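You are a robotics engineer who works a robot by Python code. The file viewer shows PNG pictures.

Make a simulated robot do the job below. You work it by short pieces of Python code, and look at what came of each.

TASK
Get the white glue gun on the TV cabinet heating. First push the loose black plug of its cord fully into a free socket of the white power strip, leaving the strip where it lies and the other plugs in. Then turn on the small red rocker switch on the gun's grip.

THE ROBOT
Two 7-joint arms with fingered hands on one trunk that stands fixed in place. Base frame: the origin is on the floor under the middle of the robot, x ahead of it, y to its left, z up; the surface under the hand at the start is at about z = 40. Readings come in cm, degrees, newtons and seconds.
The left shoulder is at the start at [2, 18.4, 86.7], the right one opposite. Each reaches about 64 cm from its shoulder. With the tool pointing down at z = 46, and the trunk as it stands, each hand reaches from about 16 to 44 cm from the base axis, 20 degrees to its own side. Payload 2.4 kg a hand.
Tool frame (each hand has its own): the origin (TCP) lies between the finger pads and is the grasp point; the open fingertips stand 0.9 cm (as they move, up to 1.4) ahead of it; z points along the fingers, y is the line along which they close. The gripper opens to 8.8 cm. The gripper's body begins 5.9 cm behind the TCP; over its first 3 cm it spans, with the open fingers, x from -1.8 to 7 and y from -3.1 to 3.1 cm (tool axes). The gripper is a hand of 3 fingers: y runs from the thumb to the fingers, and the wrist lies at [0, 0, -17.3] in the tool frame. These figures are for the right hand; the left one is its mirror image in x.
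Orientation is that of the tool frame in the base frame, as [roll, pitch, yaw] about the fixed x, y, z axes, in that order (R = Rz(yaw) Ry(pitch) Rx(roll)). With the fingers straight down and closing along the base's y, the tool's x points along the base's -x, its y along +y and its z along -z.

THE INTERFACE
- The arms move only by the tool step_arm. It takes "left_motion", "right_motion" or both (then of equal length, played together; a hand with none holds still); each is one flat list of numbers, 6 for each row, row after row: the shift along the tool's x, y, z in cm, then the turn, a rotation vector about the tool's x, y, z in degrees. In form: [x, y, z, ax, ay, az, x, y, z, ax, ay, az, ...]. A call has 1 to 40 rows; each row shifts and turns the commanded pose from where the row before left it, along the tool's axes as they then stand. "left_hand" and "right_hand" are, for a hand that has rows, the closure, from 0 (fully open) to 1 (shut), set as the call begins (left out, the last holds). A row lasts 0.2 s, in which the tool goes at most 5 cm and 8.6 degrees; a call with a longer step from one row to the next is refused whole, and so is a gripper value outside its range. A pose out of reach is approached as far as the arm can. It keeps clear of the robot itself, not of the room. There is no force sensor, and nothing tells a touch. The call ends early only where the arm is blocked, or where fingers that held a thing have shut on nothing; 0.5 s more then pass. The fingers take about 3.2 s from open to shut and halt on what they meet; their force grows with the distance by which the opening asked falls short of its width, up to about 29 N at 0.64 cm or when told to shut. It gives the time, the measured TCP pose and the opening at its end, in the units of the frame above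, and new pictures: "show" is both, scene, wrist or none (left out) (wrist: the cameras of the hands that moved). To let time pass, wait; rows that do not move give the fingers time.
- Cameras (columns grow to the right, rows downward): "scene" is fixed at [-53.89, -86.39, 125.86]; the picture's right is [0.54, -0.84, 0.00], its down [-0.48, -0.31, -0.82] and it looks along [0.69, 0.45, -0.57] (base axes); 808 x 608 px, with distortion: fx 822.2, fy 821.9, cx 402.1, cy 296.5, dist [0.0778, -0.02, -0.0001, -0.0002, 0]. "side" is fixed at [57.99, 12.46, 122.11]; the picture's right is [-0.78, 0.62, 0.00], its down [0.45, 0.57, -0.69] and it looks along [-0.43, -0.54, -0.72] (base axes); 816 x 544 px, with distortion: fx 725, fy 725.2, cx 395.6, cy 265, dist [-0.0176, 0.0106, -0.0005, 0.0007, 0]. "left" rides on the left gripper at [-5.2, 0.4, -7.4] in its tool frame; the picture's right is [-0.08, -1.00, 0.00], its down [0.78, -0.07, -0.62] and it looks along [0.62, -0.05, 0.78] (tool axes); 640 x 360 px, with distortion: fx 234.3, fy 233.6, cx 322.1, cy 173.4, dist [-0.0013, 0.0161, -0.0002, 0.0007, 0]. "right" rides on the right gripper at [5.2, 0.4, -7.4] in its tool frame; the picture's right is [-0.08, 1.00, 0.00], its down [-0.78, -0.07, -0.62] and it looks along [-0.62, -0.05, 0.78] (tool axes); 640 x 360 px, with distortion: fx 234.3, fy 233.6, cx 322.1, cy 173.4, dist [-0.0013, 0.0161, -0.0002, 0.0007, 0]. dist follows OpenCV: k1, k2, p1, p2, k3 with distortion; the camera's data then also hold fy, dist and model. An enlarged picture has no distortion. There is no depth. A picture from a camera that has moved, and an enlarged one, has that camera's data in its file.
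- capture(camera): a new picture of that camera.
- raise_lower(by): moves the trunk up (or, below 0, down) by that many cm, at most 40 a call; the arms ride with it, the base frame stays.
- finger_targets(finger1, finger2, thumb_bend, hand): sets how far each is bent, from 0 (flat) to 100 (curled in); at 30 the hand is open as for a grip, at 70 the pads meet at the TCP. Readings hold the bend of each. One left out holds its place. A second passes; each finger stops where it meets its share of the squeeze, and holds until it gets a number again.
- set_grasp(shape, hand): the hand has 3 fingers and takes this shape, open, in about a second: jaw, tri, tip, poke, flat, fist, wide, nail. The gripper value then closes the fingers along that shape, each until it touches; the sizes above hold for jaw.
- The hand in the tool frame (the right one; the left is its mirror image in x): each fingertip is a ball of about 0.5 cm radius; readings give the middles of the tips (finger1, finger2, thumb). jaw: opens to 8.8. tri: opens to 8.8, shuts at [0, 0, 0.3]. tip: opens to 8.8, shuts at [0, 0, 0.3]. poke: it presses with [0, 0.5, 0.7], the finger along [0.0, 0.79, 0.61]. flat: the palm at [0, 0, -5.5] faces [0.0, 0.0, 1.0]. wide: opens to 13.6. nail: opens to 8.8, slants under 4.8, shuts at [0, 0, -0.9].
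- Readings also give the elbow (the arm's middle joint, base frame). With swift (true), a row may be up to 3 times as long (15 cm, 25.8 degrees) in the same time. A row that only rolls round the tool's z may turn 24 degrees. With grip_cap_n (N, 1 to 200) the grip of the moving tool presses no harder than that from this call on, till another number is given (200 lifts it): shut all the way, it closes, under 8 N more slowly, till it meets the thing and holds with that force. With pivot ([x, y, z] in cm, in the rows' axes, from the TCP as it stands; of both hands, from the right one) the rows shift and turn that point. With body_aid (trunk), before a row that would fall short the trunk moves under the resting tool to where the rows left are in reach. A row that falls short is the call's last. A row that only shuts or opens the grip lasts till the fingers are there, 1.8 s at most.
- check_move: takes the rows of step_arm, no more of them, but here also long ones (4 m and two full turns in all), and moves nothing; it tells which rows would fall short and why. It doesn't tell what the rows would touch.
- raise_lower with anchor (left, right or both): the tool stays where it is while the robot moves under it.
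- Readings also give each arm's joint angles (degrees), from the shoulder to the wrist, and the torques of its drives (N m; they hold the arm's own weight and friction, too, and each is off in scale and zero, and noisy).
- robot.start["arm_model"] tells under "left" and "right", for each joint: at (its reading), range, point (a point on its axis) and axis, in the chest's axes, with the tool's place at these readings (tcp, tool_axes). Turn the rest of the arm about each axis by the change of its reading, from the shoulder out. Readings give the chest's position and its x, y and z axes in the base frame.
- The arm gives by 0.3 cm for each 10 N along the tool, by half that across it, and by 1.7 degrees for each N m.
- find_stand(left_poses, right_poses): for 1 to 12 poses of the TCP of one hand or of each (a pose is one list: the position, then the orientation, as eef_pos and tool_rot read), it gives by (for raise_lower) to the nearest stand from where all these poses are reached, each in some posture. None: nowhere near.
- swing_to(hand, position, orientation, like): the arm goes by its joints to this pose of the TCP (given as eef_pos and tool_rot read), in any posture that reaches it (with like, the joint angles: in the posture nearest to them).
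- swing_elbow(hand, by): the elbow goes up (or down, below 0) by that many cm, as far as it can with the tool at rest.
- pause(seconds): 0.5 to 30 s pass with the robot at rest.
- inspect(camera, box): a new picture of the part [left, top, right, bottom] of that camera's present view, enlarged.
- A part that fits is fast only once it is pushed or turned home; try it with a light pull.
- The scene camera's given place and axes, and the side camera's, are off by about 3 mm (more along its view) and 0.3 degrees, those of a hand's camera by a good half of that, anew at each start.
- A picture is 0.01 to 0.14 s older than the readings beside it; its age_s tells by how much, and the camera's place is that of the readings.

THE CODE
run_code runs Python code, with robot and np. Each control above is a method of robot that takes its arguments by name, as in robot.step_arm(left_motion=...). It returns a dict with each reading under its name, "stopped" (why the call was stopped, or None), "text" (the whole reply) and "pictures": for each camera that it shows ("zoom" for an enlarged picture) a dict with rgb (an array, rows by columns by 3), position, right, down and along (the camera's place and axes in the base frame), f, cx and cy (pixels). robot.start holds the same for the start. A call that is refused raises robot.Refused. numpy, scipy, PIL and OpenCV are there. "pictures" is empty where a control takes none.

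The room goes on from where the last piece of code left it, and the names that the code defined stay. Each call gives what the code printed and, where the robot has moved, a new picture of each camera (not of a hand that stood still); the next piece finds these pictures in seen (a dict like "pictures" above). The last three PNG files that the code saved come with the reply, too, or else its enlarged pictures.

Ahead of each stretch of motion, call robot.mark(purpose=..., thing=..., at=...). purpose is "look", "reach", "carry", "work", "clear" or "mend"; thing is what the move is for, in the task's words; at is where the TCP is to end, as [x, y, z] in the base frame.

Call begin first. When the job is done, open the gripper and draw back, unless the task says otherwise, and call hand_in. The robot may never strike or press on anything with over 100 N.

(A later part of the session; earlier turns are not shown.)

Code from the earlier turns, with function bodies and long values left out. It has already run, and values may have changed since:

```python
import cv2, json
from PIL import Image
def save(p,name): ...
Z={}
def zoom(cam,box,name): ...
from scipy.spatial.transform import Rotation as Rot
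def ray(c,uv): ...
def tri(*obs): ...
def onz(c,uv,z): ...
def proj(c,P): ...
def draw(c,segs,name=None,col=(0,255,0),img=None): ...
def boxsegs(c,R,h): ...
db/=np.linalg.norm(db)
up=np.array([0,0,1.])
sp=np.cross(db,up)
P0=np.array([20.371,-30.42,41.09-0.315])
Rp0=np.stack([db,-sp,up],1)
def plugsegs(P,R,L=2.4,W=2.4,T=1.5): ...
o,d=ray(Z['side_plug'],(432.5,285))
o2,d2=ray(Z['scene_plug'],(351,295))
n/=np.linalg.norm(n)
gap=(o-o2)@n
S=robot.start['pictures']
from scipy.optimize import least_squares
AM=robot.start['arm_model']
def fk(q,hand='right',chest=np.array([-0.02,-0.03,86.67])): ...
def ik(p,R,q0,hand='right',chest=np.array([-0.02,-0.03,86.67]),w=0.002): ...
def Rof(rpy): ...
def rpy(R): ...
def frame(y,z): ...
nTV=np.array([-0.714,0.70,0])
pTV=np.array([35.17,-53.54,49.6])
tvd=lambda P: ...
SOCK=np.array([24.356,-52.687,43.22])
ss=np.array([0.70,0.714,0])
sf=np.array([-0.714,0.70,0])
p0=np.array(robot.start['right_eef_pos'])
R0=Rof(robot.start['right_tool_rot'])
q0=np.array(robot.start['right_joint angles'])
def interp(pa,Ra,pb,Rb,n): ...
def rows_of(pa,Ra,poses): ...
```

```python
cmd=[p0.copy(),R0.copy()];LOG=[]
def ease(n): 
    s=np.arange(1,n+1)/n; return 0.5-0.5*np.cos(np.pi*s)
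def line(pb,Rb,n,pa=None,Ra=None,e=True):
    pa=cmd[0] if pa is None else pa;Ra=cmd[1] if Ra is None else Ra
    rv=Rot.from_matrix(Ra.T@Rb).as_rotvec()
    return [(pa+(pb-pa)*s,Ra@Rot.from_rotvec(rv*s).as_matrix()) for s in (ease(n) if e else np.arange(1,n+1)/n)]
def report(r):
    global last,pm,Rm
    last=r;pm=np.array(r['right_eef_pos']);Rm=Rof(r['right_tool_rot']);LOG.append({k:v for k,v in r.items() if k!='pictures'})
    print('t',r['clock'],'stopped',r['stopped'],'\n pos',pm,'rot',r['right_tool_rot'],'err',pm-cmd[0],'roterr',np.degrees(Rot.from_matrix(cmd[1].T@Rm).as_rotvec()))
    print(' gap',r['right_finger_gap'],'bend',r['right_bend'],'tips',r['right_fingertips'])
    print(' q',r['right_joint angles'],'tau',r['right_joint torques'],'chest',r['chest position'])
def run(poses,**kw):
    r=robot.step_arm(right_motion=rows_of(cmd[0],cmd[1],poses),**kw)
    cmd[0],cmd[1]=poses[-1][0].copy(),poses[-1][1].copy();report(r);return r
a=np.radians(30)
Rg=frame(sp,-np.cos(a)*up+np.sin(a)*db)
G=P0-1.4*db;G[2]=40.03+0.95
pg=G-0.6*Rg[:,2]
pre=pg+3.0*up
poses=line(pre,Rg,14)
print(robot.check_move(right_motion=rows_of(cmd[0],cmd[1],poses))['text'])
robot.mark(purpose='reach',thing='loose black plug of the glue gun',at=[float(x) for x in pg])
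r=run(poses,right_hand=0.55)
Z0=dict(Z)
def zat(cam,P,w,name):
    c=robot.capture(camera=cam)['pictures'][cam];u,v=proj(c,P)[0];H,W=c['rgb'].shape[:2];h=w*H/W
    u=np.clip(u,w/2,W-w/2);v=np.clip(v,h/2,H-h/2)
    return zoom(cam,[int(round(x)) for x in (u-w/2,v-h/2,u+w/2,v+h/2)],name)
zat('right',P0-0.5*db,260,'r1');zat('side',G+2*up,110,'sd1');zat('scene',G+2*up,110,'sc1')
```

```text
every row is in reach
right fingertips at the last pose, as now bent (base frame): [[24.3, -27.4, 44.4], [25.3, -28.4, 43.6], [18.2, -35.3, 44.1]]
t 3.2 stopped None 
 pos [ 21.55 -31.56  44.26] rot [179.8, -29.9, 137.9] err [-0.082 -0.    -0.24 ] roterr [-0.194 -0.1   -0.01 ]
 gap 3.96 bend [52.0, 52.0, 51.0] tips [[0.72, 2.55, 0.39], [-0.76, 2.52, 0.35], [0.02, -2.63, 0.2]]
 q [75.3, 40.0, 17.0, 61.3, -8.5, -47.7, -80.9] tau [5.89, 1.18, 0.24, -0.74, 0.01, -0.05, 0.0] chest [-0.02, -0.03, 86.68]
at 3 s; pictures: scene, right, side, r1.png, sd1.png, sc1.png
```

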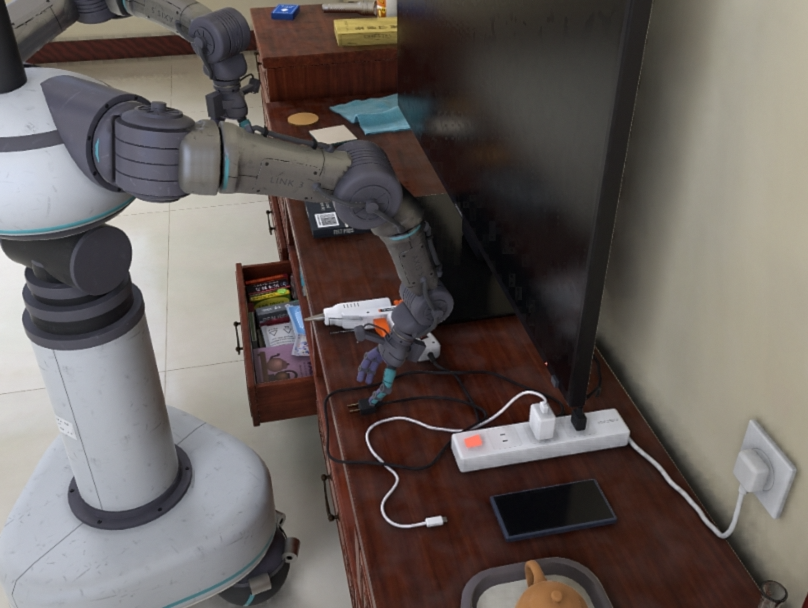

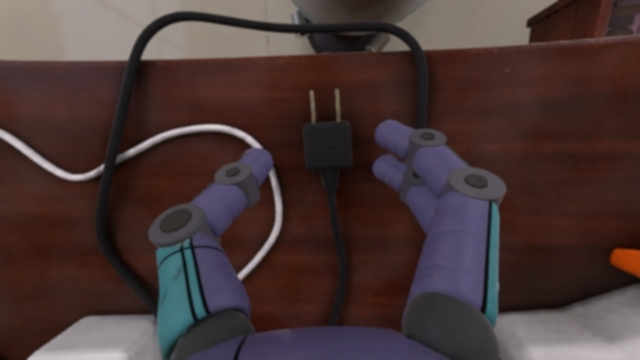

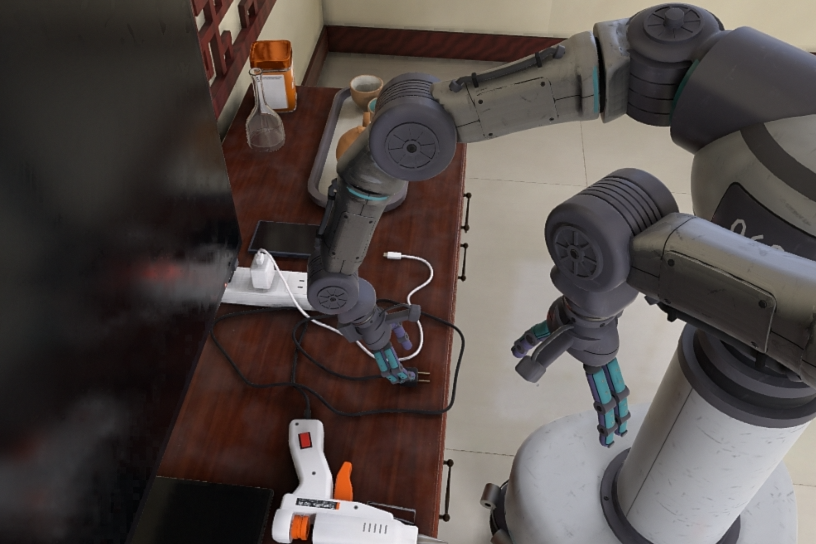

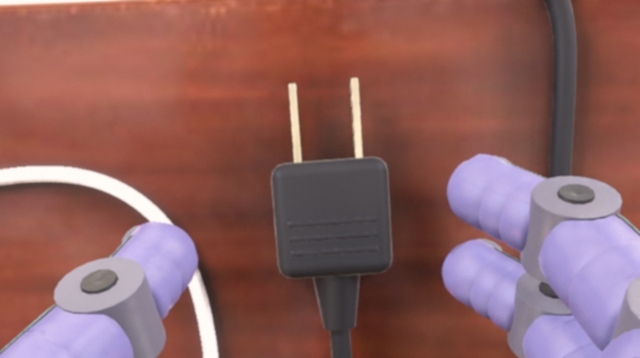

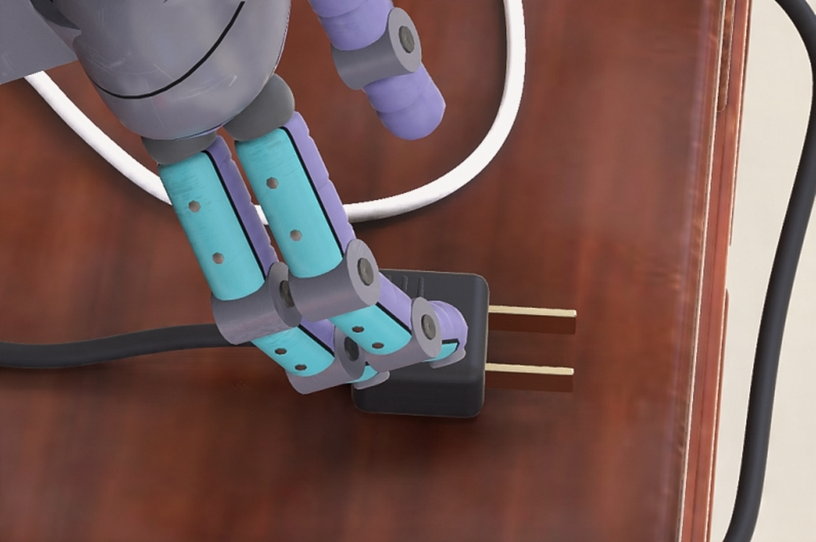

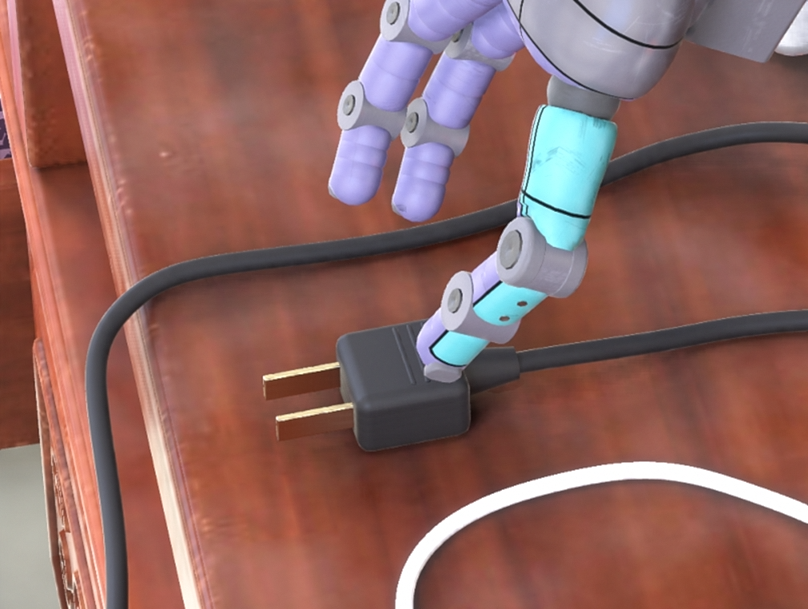

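```python
tips=np.array(last['right_fingertips']);W=pm+tips@Rm.T;print('tips by readings',W)
print('thumb',tri((Z['sd1'],(415,109)),(Z['sc1'],(441,350))))
print('f1',tri((Z['sd1'],(440,328)),(Z['sc1'],(354,181))))
for k in('sd1','sc1','r1'): print(k,proj(Z[k],W))
print({a:b for a,b in Z['r1'].items() if a!='rgb'})
print('cam in tool',Rm.T@(Z['r1']['position']-pm))
for n_,u1,u0 in [('tipA',(292,84),(329,65)),('tipB',(354,78),(371,101)),('rootA',(297,162),(298,125)),('rootB',(359,157),(341,161))]:
    print(n_,tri((Z['r1'],u1),(Z['r_plug'],u0)),onz(Z['r1'],u1,41.1),onz(Z['r_plug'],u0,41.1))
def balls(c,W,im,r=0.53,col=(255,255,0)):
    for w in W:
        u=proj(c,w)[0];d=(w-c['position'])@c['along']
        cv2.circle(im,tuple(int(round(x*16)) for x in u),int(16*r*c['f']/d),col,1,cv2.LINE_AA,4)
    return im
for k,off in(('r1',0),('sd1',0.5),('sc1',-0.5)):
    im=draw(Z[k],plugsegs(P0+n*gap*off,Rp0));Image.fromarray(balls(Z[k],W,im)).save('o_'+k+'.png')
```

```text
tips by readings [[ 22.656 -29.121  44.289]
 [ 23.603 -30.017  43.585]
 [ 19.697 -33.429  44.089]]
thumb (array([ 19.596, -33.468,  44.143]), [0.028, 0.028])
f1 (array([ 22.485, -29.265,  44.538]), [0.059, 0.059])
sd1 [[433.619 345.773]
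 [359.122 363.546]
 [410.074 114.392]]
sc1 [[350.537 183.863]
 [413.146 200.067]
 [440.822 348.941]]
r1 [[477.612 180.501]
 [468.795 260.674]
 [153.404 249.51 ]]
{'position': array([ 21.35, -30.75,  53.26]), 'right': array([ 0.725,  0.688, -0.04 ]), 'down': array([ 0.685, -0.713,  0.149]), 'along': array([ 0.073, -0.135, -0.988]), 'f': 573.8, 'cx': 318.1, 'cy': 285.6, 'age_s': 0.071}
cam in tool [ 5.086  0.493 -7.456]
tipA (array([ 18.798, -29.747,  40.268]), [0.066, 0.066]) [ 19.005 -29.768  41.1  ] [ 18.706 -29.656  41.1  ]
tipB (array([ 19.685, -28.773,  40.449]), [0.098, 0.098]) [ 19.847 -28.821  41.1  ] [ 19.553 -28.736  41.1  ]
rootA (array([ 20.023, -30.872,  40.167]), [0.044, 0.044]) [ 20.147 -30.834  41.1  ] [ 19.91  -30.723  41.1  ]
rootB (array([ 20.937, -29.858,  40.379]), [0.064, 0.064]) [ 21.012 -29.878  41.1  ] [ 20.801 -29.769  41.1  ]
at 3 s; pictures: o_r1.png, o_sd1.png, o_sc1.png
```

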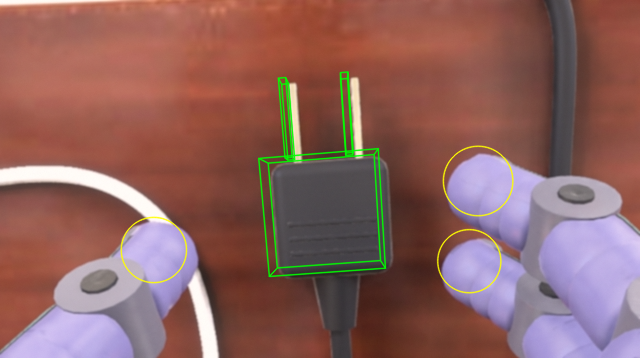

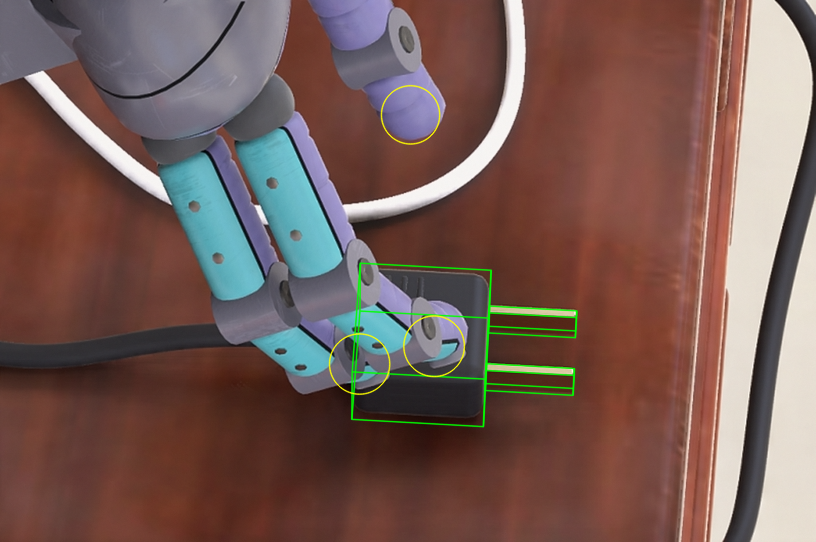

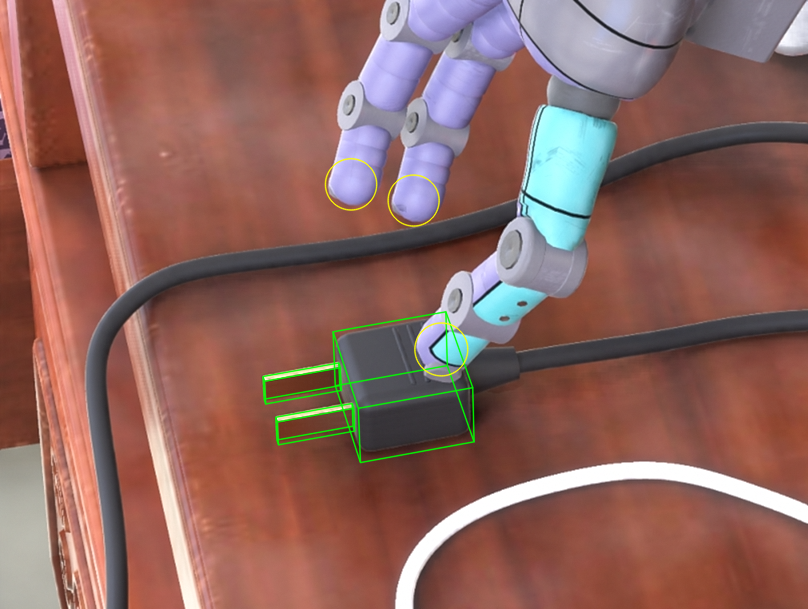

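```python
tgt=cmd[0]-3.08*up+0.08*db
robot.mark(purpose='reach',thing='loose black plug of the glue gun',at=[float(x) for x in tgt])
r=run(line(tgt,Rg,5))
r=run([(cmd[0],cmd[1])]*2,right_hand=1.0)
zat('right',P0-0.7*db,260,'r2');zat('side',G+0.5*up,80,'sd2');zat('scene',G+0.5*up,80,'sc2')
```

```text
t 4.5 stopped None 
 pos [ 21.7  -31.59  41.37] rot [179.8, -29.9, 138.0] err [ 0.127 -0.084 -0.05 ] roterr [-0.144 -0.1   -0.097]
 gap 3.97 bend [52.0, 52.0, 51.0] tips [[0.72, 2.55, 0.39], [-0.85, 2.51, 0.29], [0.02, -2.63, 0.2]]
 q [63.6, 36.2, 22.1, 46.7, -5.2, -52.3, -83.6] tau [4.98, 2.63, 0.14, -1.31, 0.0, 0.2, -0.03] chest [-0.03, -0.01, 86.68]
t 8.5 stopped None 
 pos [ 21.7  -31.55  41.34] rot [180.0, -30.0, 137.9] err [ 0.127 -0.044 -0.08 ] roterr [ 0.006  0.    -0.01 ]
 gap 2.19 bend [62.0, 62.0, 60.0] tips [[0.79, 1.39, 0.26], [-0.74, 1.38, 0.29], [0.03, -1.41, 0.08]]
 q [63.5, 36.1, 22.0, 46.6, -5.2, -52.4, -83.4] tau [4.52, 2.11, -0.27, -1.17, -0.12, 0.02, 0.0] chest [-0.02, -0.02, 86.67]
at 9 s; pictures: scene, right, side, r2.png, sd2.png, sc2.png
```

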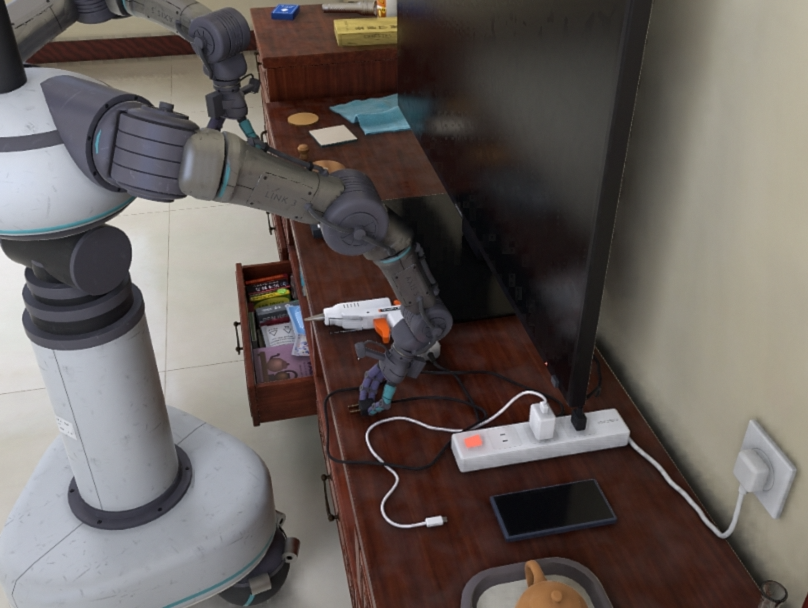

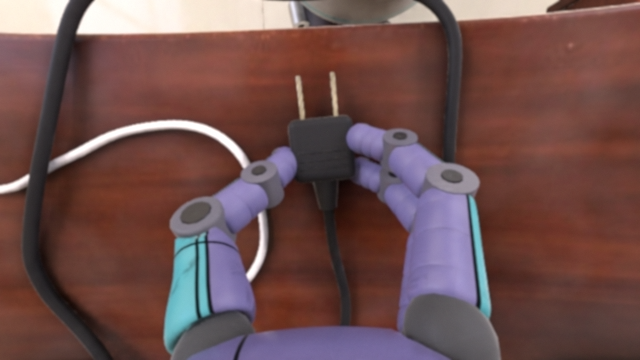

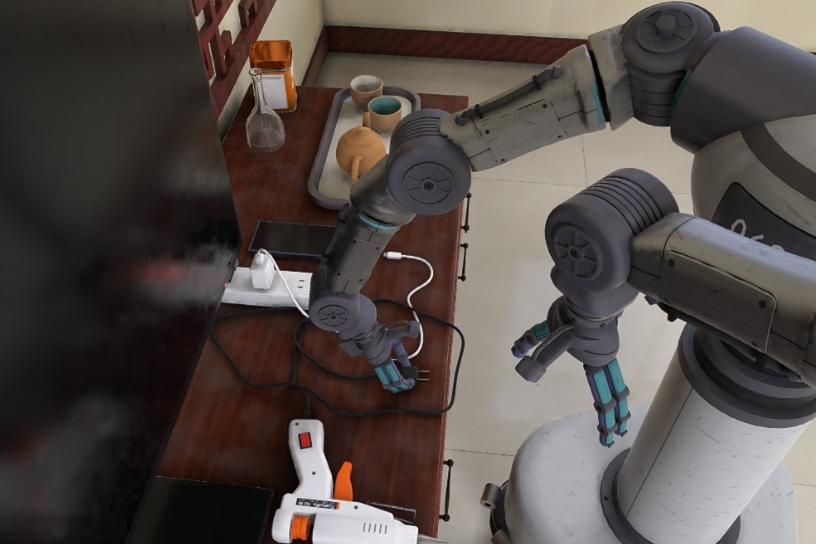

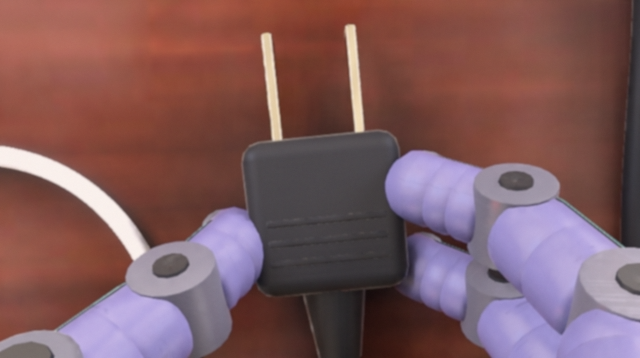

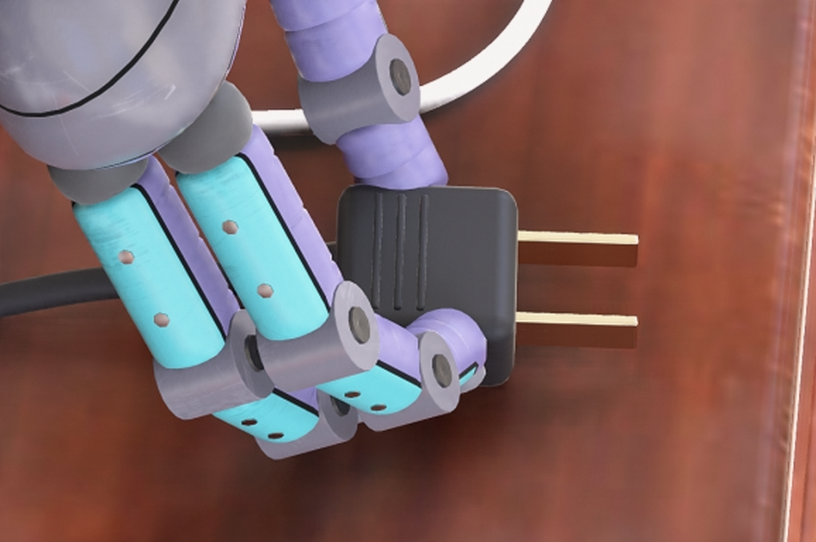

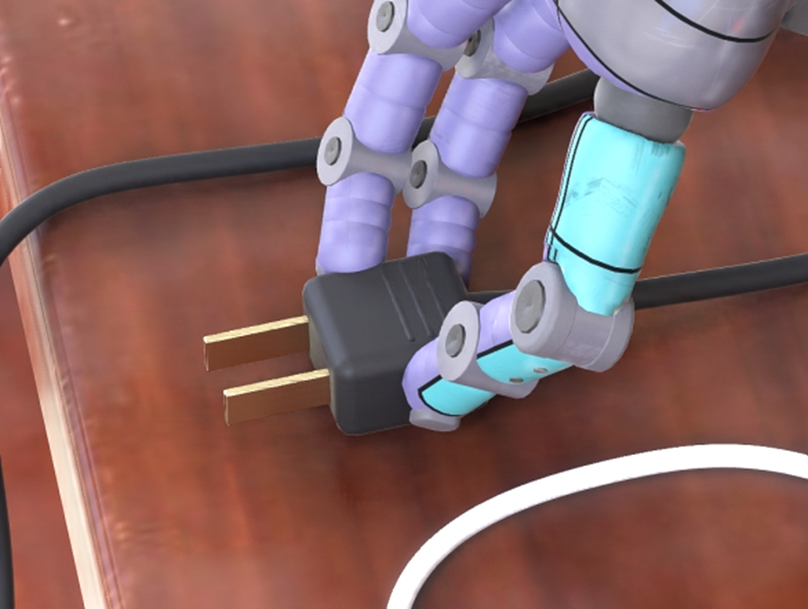

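```python
def cor(c):
    c=dict(c);p=np.array(c['position'],float)
    if p[0]>50: c['position']=p-n*gap/2
    elif p[0]<-50: c['position']=p+n*gap/2
    return c
def fitpose(obs,P,R):
    def f(x):
        RR=Rot.from_rotvec(x[3:]).as_matrix()@R;PP=P+x[:3]
        return np.concatenate([proj(c,PP+RR@np.array(m))[0]-np.array(uv) for c,m,uv in obs])
    r=least_squares(f,np.zeros(6));return P+r.x[:3],Rot.from_rotvec(r.x[3:]).as_matrix()@R,r
# plug frame: x blades, y=-sp (thumb side), z up at rest
A,B=0.635,-0.635
sd,sc=cor(Z['sd2']),cor(Z['sc2'])
obs=[(sd,(1.6,A,.315),(638,240)),(sd,(1.6,B,.315),(637,321)),(sd,(0,A,.315),(518,236)),(sd,(0,B,.315),(517,317)),(sd,(1.6,A-.075,-.315),(637,267)),(sd,(1.6,B-.075,-.315),(635,349)),
     (sc,(1.6,A,.315),(223,393)),(sc,(1.6,B,.315),(204,339)),(sc,(0,A,.315),(328,372)),(sc,(0,B,.315),(307,319)),(sc,(1.6,A+.075,-.315),(227,426)),(sc,(1.6,B+.075,-.315),(207,372))]
P1,Rp1,rr=fitpose(obs,P0,Rp0);print(P1,np.degrees(Rp0.T@rr.x[3:]),rr.fun.round(1))
Pt=Rm.T@(P1-pm);Rt=Rm.T@Rp1;print(Pt,Rt)
# white cable
scp=np.array([(428,165),(405,141),(370,132),(345,135),(320,148),(270,190),(220,232),(165,263),(120,282)],float)
dense=np.concatenate([np.linspace(scp[i],scp[i+1],20) for i in range(len(scp)-1)])
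for uv in [(240,66),(300,115),(325,160),(350,205),(375,250),(400,300),(425,345),(450,385),(510,450)]:
    best=min((tri((cor(Z['side_strip']),uv),(cor(Z['scene_strip']),tuple(d))) for d in dense),key=lambda t:t[1][0])
    p=best[0]-SOCK;print('cable (front,side,up)',np.array([p@sf,p@ss,p[2]]),best[1])
for uv in [(200,289),(288,294)]:
    p=onz(cor(Z['side_strip']),uv,43.25)-SOCK;print('charger foot',p@sf,p@ss)
cs=np.array([onz(cor(Z['side_sock']),p,43.22) for p in [(265,202),(333,207),(329,225),(260,220),(240,288),(309,293),(305,312),(236,306)]])
cc=np.array([onz(cor(Z['scene_sock']),p,43.22) for p in [(401,221),(452,213),(458,227),(407,235),(430,284),(481,276),(487,290),(436,298)]])
print(cs.mean(0),cc.mean(0))
e=onz(Z['side_strip'],(745,219),43.2)-onz(Z['side_strip'],(105,166),43.2);print(e/np.linalg.norm(e))
e=onz(Z['scene_strip'],(60,299),43.2)-onz(Z['scene_strip'],(700,197),43.2);print(e/np.linalg.norm(e))
```

```text
[ 20.233 -30.589  40.833] [ 2.468 -0.608  1.56 ] [-0.1 -1.6  0.1 -1.1 -0.4 -0.7 -1.1 -0.3 -0.2  2.1  1.1  1.5  0.5 -1.6 -0.3 -0.6  0.  -0.6  0.5 -0.3 -0.9  1.2 -0.6  2. ]
[ 1.247 -0.27   1.306] [[ 0.871 -0.002  0.491]
 [-0.027 -0.999  0.043]
 [ 0.49  -0.051 -0.87 ]]
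cable (front,side,up) [-5.104 -0.017  6.524] [0.005, 0.005]
cable (front,side,up) [-3.29   1.435  6.495] [0.003, 0.003]
cable (front,side,up) [-2.641  2.027  5.612] [0.01, 0.01]
cable (front,side,up) [-2.084  2.472  4.581] [0.024, 0.024]
cable (front,side,up) [-1.479  2.862  3.449] [0.012, 0.012]
cable (front,side,up) [-0.923  3.358  2.268] [0.027, 0.027]
cable (front,side,up) [-0.301  3.754  1.108] [0.015, 0.015]
cable (front,side,up) [0.305 4.123 0.104] [0.024, 0.024]
cable (front,side,up) [ 1.766  4.745 -1.45 ] [0.005, 0.005]
charger foot -6.628958516021785 1.5894751702460514
charger foot -4.3895375412002275 1.5203061942688534
[ 24.366 -52.677  43.22 ] [ 24.369 -52.672  43.22 ]
[-0.71   0.704  0.   ]
[-0.713  0.701  0.   ]
at 9 s; pictures: none, as the robot has not moved
```

```python
sf=np.array([-0.7115,0.7025,0]);sf/=np.linalg.norm(sf);ss=np.cross(sf,up);SOCK=np.array([24.367,-52.675,43.22])
Rs=np.stack([-up,-ss,sf],1)
Ri=Rs@Rt.T;ph=SOCK+(1.6+1.0)*up-Ri@Pt
def bez(ps,s):
    ps=[np.array(p,float) for p in ps]
    while len(ps)>1: ps=[a*(1-s)+b*s for a,b in zip(ps[:-1],ps[1:])]
    return ps[0]
def arc(ctrl,Rb,N,r0=0.0,r1=1.0):
    Ra=cmd[1];rv=Rot.from_matrix(Ra.T@Rb).as_rotvec();out=[]
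    for i,s in enumerate(ease(N)):
        t=np.clip(((i+1)/N-r0)/(r1-r0),0,1);t=0.5-0.5*np.cos(np.pi*t)
        out.append((bez([cmd[0]]+ctrl,s),Ra@Rot.from_rotvec(rv*t).as_matrix()))
    return out
poses=arc([cmd[0]+11*up,ph+7*up+1.0*sf,ph],Ri,26,0.1,0.9)
for p,R in poses[::2]:
    t=p+R@(Pt+Rt[:,0]*1.6)-SOCK;print(np.array([t@sf,t@ss,t[2]]),'cam z',(p+R@np.array([6.2,.5,-8.4]))[2].round(1))
ck=robot.check_move(right_motion=rows_of(cmd[0],cmd[1],poses))['text'];print(ck)
assert ck.startswith('every row')
robot.mark(purpose='carry',thing='black plug to the free socket of the power strip',at=[float(x) for x in ph])
r=run(poses)
C=SOCK+1.5*up
zat('right',C,220,'r3');zat('side',C,80,'sd3');zat('scene',C,80,'sc3')
```

```text
[20.176 12.64  -2.17 ] cam z 51.9
[20.128 12.601 -1.25 ] cam z 52.8
[19.808 12.36   0.252] cam z 54.4
[18.886 11.681  1.961] cam z 56.3
[17.098 10.399  3.543] cam z 57.7
[14.401  8.529  4.713] cam z 58.3
[11.057  6.298  5.3  ] cam z 57.7
[7.559 4.071 5.263] cam z 56.0
[4.457 2.212 4.68 ] cam z 53.5
[2.148 0.943 3.72 ] cam z 50.8
[0.753 0.276 2.622] cam z 48.5
[0.147 0.04  1.653] cam z 47.0
[0.012 0.001 1.076] cam z 46.4
every row is in reach
right fingertips at the last pose, as now bent (base frame): [[25.0, -51.1, 46.6], [25.6, -51.7, 48.0], [23.3, -53.3, 47.4]]
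t 13.8 stopped None 
 pos [ 24.19 -52.35  47.5 ] rot [176.7, 60.7, 135.3] err [ 0.063 -0.194 -0.054] roterr [-0.333 -0.089 -0.096]
 gap 2.14 bend [62.0, 62.0, 60.0] tips [[0.79, 1.39, 0.26], [-0.74, 1.38, 0.29], [0.02, -1.54, 0.2]]
 q [64.4, 50.7, 6.4, 72.7, -15.6, 62.6, -73.1] tau [3.65, 2.78, -0.55, -0.84, 0.05, 0.17, -0.02] chest [-0.03, 0.07, 86.39]
at 14 s; pictures: scene, right, side, r3.png, sd3.png, sc3.png
```

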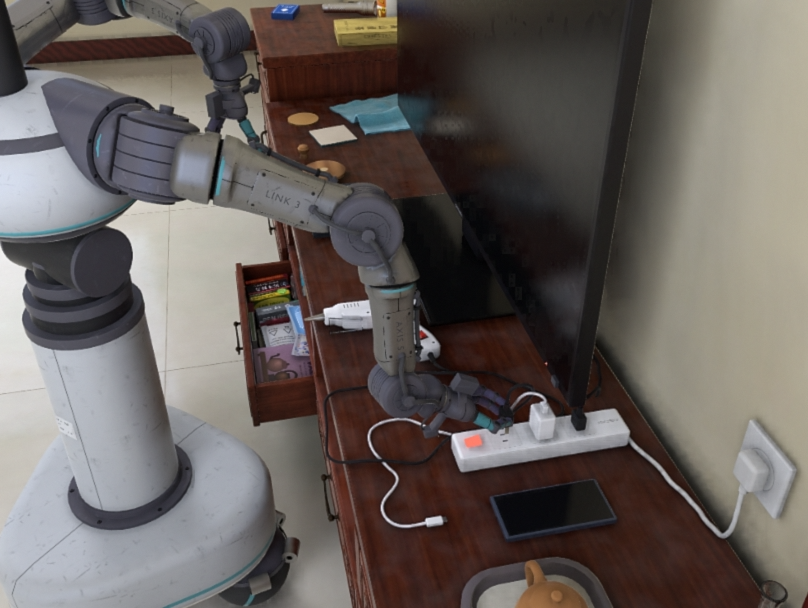

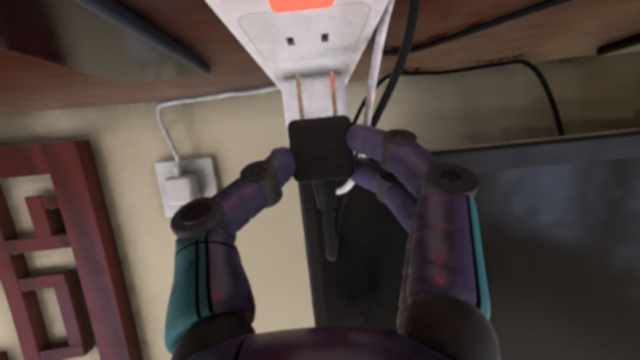

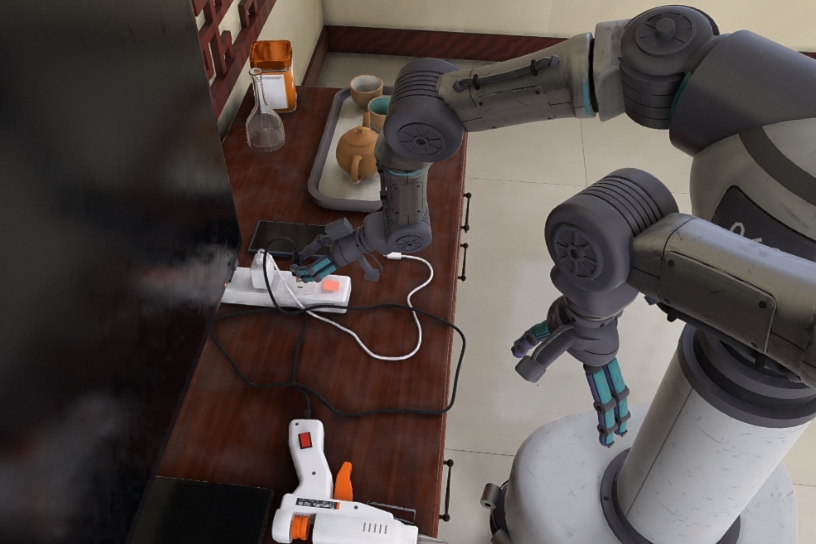

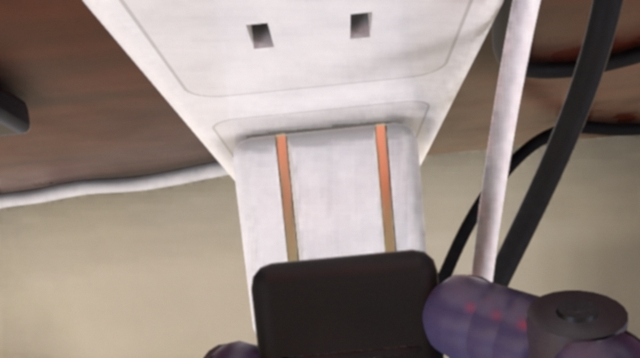

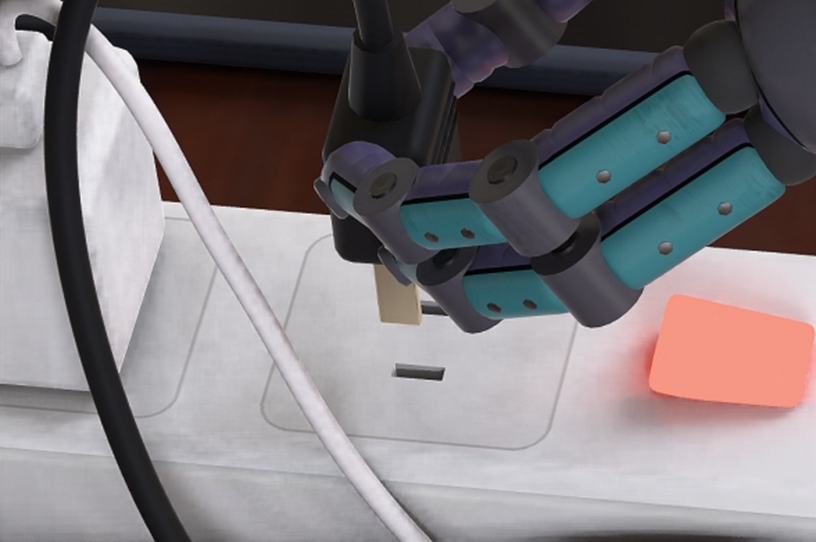

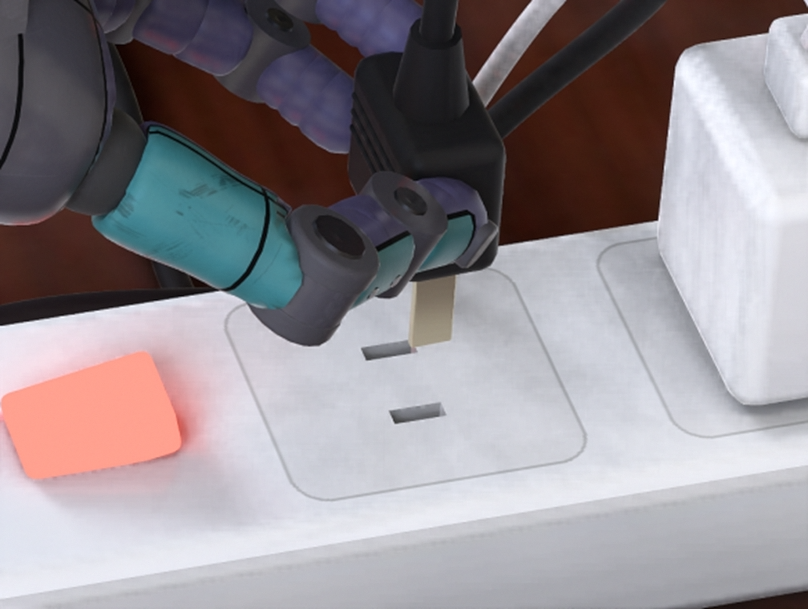

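```python
C=SOCK+0.8*up
zat('right',SOCK+1.2*up,180,'r3b');zat('side',C,36,'sd3b');zat('scene',C,36,'sc3b')
Pp=pm+Rm@Pt;Rpp=Rm@Rt
print('pred tip',Rs.T@(Pp+Rpp[:,0]*1.6-SOCK))
print('cam in tool',Rm.T@(Z['r3b']['position']-pm))
```

```text
pred tip [-0.947  0.086 -0.188]
cam in tool [ 5.327  0.548 -7.451]
at 14 s; pictures: r3b.png, sd3b.png, sc3b.png
```

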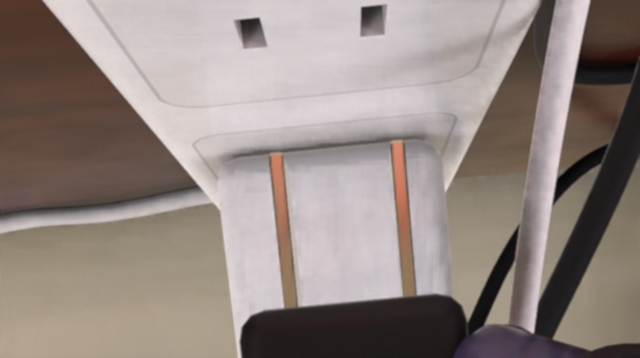

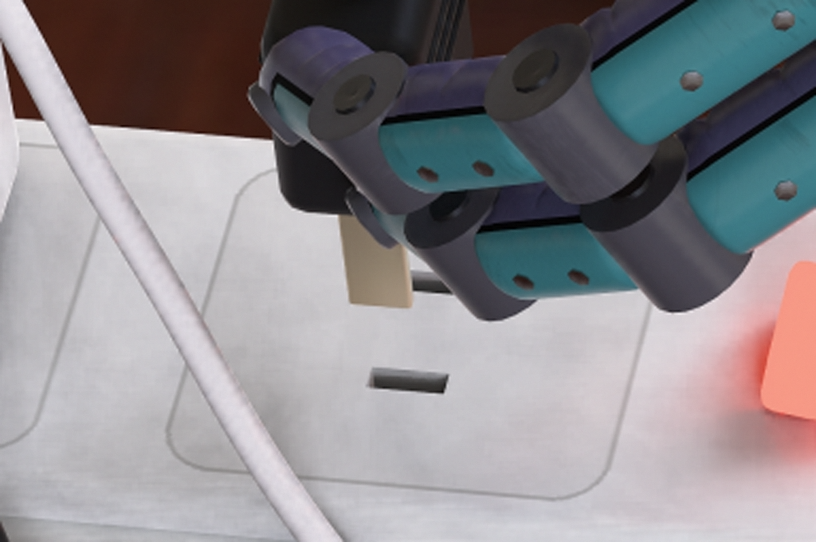

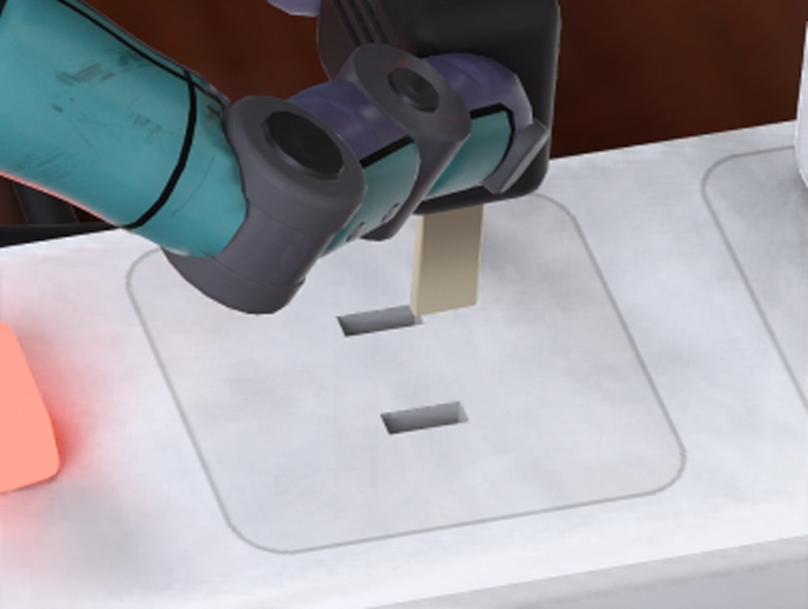

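```python
def shiftcam(c,pts,free=3):
    def mk(x):
        d=dict(c);d['position']=np.array(c['position'])+x[0]*np.array(c['right'])+x[1]*np.array(c['down'])+(x[2]*np.array(c['along']) if free==3 else 0);return d
    r=least_squares(lambda x:np.concatenate([proj(mk(x),SOCK+Rs@np.array(m))[0]-np.array(uv) for m,uv in pts]),np.zeros(free))
    print('shift',r.x,'res',r.fun.round(1));return mk(r.x)
hw,hl=0.135,0.375
hc=shiftcam(Z['r3b'],[((0,A+hw,hl),(234,20)),((0,A-hw,hl),(259,17)),((0,A-hw,-hl),(267,46)),((0,A+hw,-hl),(243,49)),((0,B+hw,hl),(361,7)),((0,B-hw,hl),(387,4)),((0,B-hw,-hl),(384,34)),((0,B+hw,-hl),(360,37))])
sd=shiftcam(cor(Z['sd3b']),[((0,B+hw,-hl),(372,367)),((0,B+hw,hl),(449,373)),((0,B-hw,hl),(444,394)),((0,B-hw,-hl),(367,387))],2)
sc=shiftcam(cor(Z['sc3b']),[((0,A-hw,hl),(380,414)),((0,A-hw,-hl),(460,401)),((0,A+hw,-hl),(469,421)),((0,A+hw,hl),(390,435)),((0,B-hw,hl),(336,317)),((0,B+hw,hl),(346,337))],2)
def fit2(obs,lines,P,R,wr=0):
    def f(x):
        RR=Rot.from_rotvec(x[3:]).as_matrix()@R;PP=P+x[:3]
        out=[proj(c,PP+RR@np.array(m))[0]-np.array(uv) for c,m,uv in obs]
        for c,(y,z),uv in lines:
            a,b=proj(c,np.array([PP+RR@np.array([0,y,z]),PP+RR@np.array([1.6,y,z])]));d=(b-a)/np.linalg.norm(b-a);w=np.array(uv)-a
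            out.append([d[0]*w[1]-d[1]*w[0]])
        out.append(wr*np.degrees(x[3:]))
        return np.concatenate(out)
    r=least_squares(f,np.zeros(6));PP=P+r.x[:3];RR=Rot.from_rotvec(r.x[3:]).as_matrix()@R
    print('tip in socket frame (down,thumbside,front)',Rs.T@(PP+RR[:,0]*1.6-SOCK),'rot',np.degrees(Rot.from_matrix(Rs.T@RR).as_rotvec()),'res',r.fun.round(1));return PP,RR
obs=[(hc,(1.6,A,.315),(276,154)),(hc,(1.6,B,.315),(397.5,141)),(sd,(1.6,B-.075,-.315),(350,303)),(sd,(1.6,B-.075,.315),(410,308)),(sc,(1.6,A+.075,.315),(417,316)),(sc,(1.6,A+.075,-.315),(477,306))]
lines=[(hc,(A,.315),(290.5,307)),(hc,(B,.315),(408.5,296)),(sd,(B-.075,-.315),(339,216)),(sc,(A+.075,-.315),(483,207)),(sc,(A+.075,.315),(423,217))]
P3,R3=fit2(obs,lines,Pp,Rpp)
_=fit2(obs[2:],lines[2:],Pp,Rpp,3)
for k,c in(('sd3',cor(Z['sd3'])),('sc3',cor(Z['sc3'])),('r3b',hc)):
    draw(c,plugsegs(P3,R3)+[(P3,P3-3.6*R3[:,0])],'o_'+k+'.png')
```

```text
shift [-0.069  0.233  0.225] res [-1.2  0.4  0.7  0.4  1.   0.5  0.3  0.2 -1.2 -0.4 -0.1 -0.4  0.7 -0.2 -0.1 -0.5]
shift [-0.003  0.001] res [ 0.2 -0.4  0.4  0.  -0.2 -0.1 -0.5  0.5]
shift [ 0.007 -0.005] res [ 0.2 -0.1 -0.2  0.1  0.4  1.1 -0.4 -0.1  0.4 -0.8 -0.4 -0.2]
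tip in socket frame (down,thumbside,front) [-1.258 -0.132 -0.116] rot [-1.201  1.677 -0.832] res [-0.6 -0.8 -0.3  0.3 -2.6 -0.3  3.3  0.4 -3.7  1.2  3.2 -2.1  0.3 -0.8 -0.2  4.1 -3.  -0.  -0.   0. ]
tip in socket frame (down,thumbside,front) [-1.257 -0.119 -0.109] rot [-0.674  0.819 -0.001] res [-2.2 -0.4  3.6  0.  -4.7  1.   2.4 -1.  -2.   4.6 -2.8 -1.7 -1.4  1. ]
at 14 s; pictures: o_sd3.png, o_sc3.png, o_r3b.png
```

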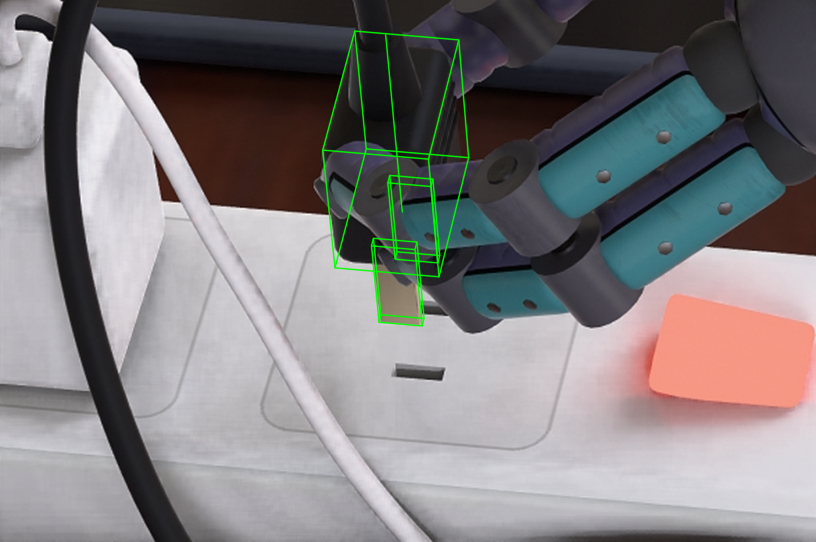

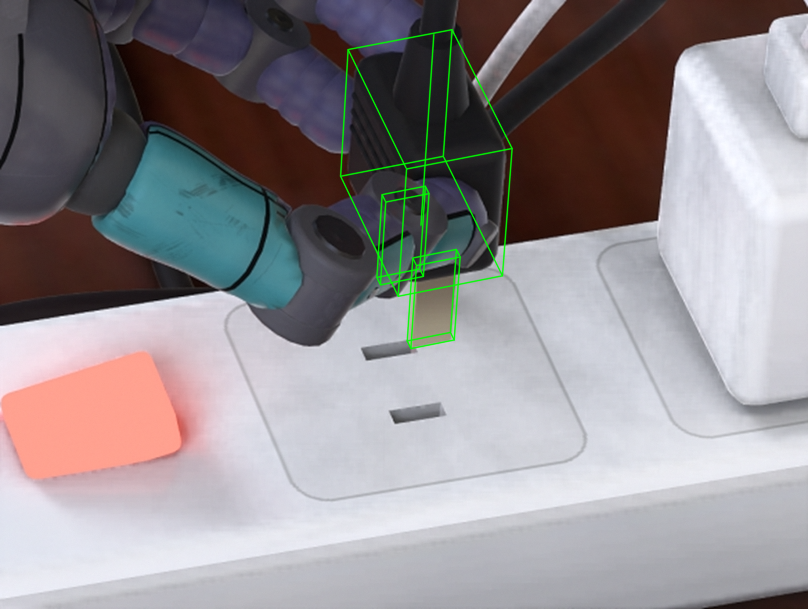

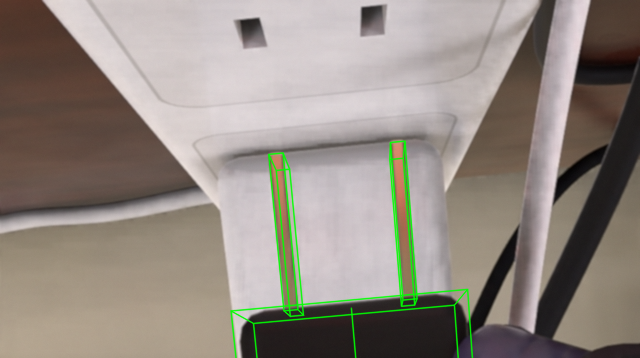

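```python
def corrected(tip_s,rot_s,goal_s):
    # move so that the tip (socket frame) goes to goal and rot is undone
    tip=SOCK+Rs@np.array(tip_s);goal=SOCK+Rs@np.array(goal_s)
    dR=Rot.from_rotvec(-Rs@np.radians(rot_s)).as_matrix()
    return goal+dR@(cmd[0]-tip),dR@cmd[1]
pn,Rn=corrected([-1.258,-0.128,-0.112],[-1.0,0.7,-0.6],[-0.25,0,0])
robot.mark(purpose='work',thing='push the black plug into the free socket',at=[float(x) for x in pn-1.85*up])
r=run(line(pn,Rn,4))
C=SOCK+0.5*up
zat('right',SOCK+0.7*up,180,'r4');zat('side',C,36,'sd4');zat('scene',C,36,'sc4')
```

```text
t 15.1 stopped None 
 pos [ 24.08 -52.17  46.43] rot [178.4, 60.0, 135.2] err [ 0.064 -0.005 -0.123] roterr [ 0.287 -0.092 -0.018]
 gap 2.14 bend [62.0, 62.0, 60.0] tips [[0.79, 1.39, 0.26], [-0.74, 1.38, 0.29], [0.02, -1.54, 0.2]]
 q [61.6, 49.0, 7.8, 70.0, -13.0, 60.9, -73.2] tau [3.37, 3.82, -0.38, -0.58, 0.01, 0.24, 0.0] chest [-0.03, 0.07, 86.39]
at 15 s; pictures: scene, right, side, r4.png, sd4.png, sc4.png
```

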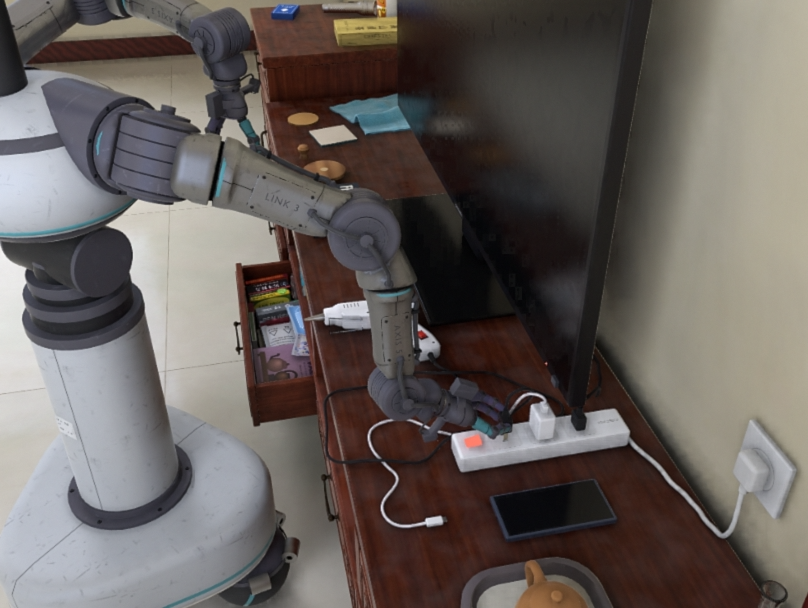

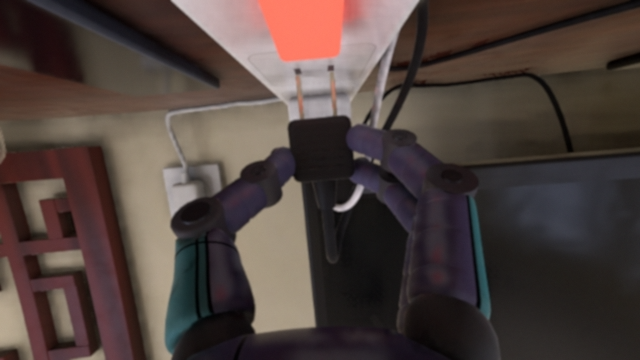

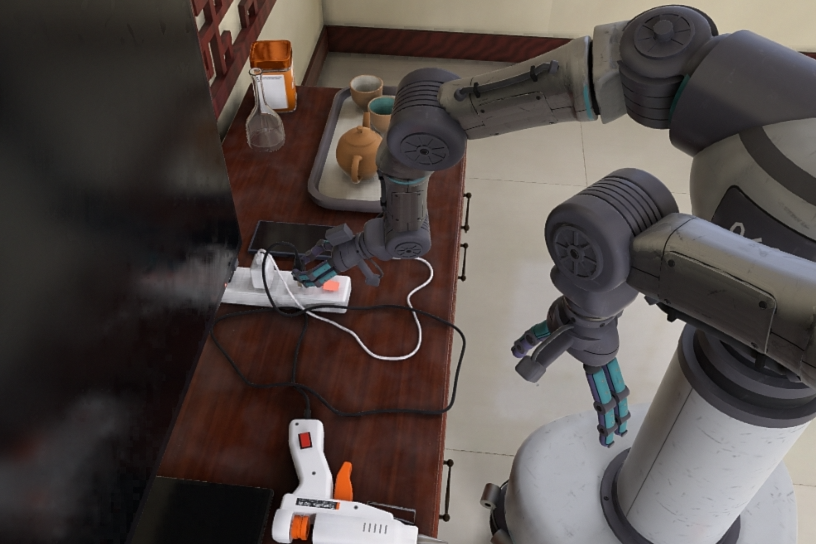

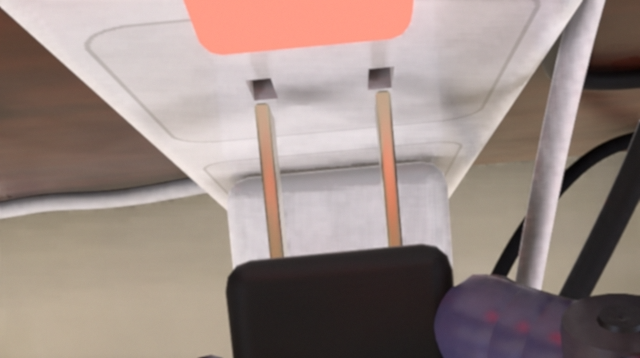

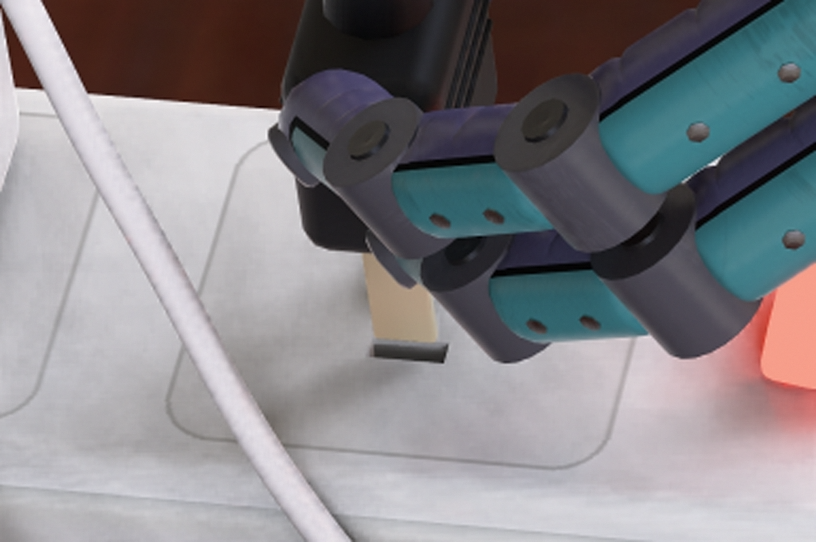

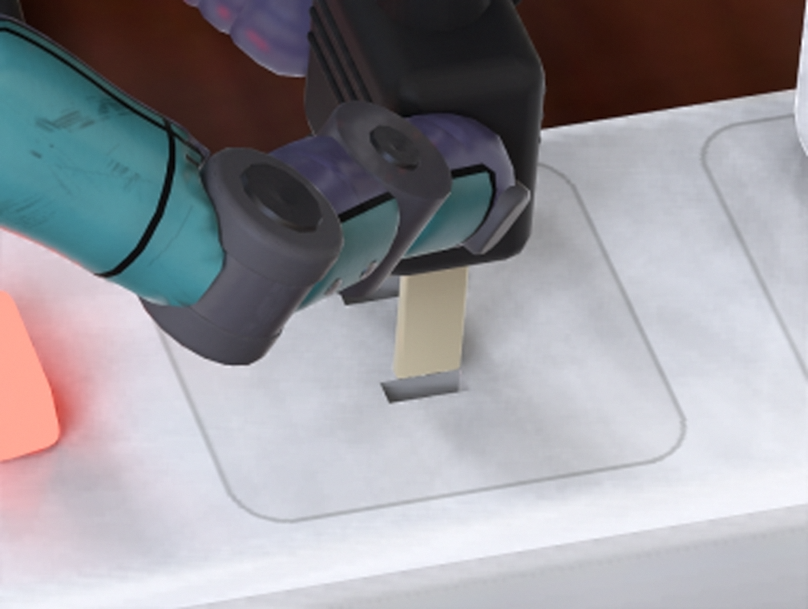

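```python
p_al=cmd[0].copy()
r=run(line(cmd[0]-1.9*up+0.01*sf,cmd[1],10))
C=SOCK+0.8*up
zat('right',SOCK+1.0*up,220,'r5');zat('side',C,60,'sd5');zat('scene',C,60,'sc5')
```

```text
t 17.3 stopped None 
 pos [ 24.02 -52.31  44.95] rot [178.1, 60.5, 135.1] err [ 0.011 -0.152  0.297] roterr [ 0.074 -0.593  0.015]
 gap 2.14 bend [63.0, 63.0, 60.0] tips [[0.77, 1.38, 0.13], [-0.74, 1.38, 0.29], [0.02, -1.54, 0.2]]
 q [55.0, 46.1, 10.3, 62.6, -11.0, 59.2, -71.1] tau [-0.19, -0.31, 0.09, 1.55, -0.31, -1.57, -0.01] chest [-0.07, 0.03, 86.38]
at 17 s; pictures: scene, right, side, r5.png, sd5.png, sc5.png
```

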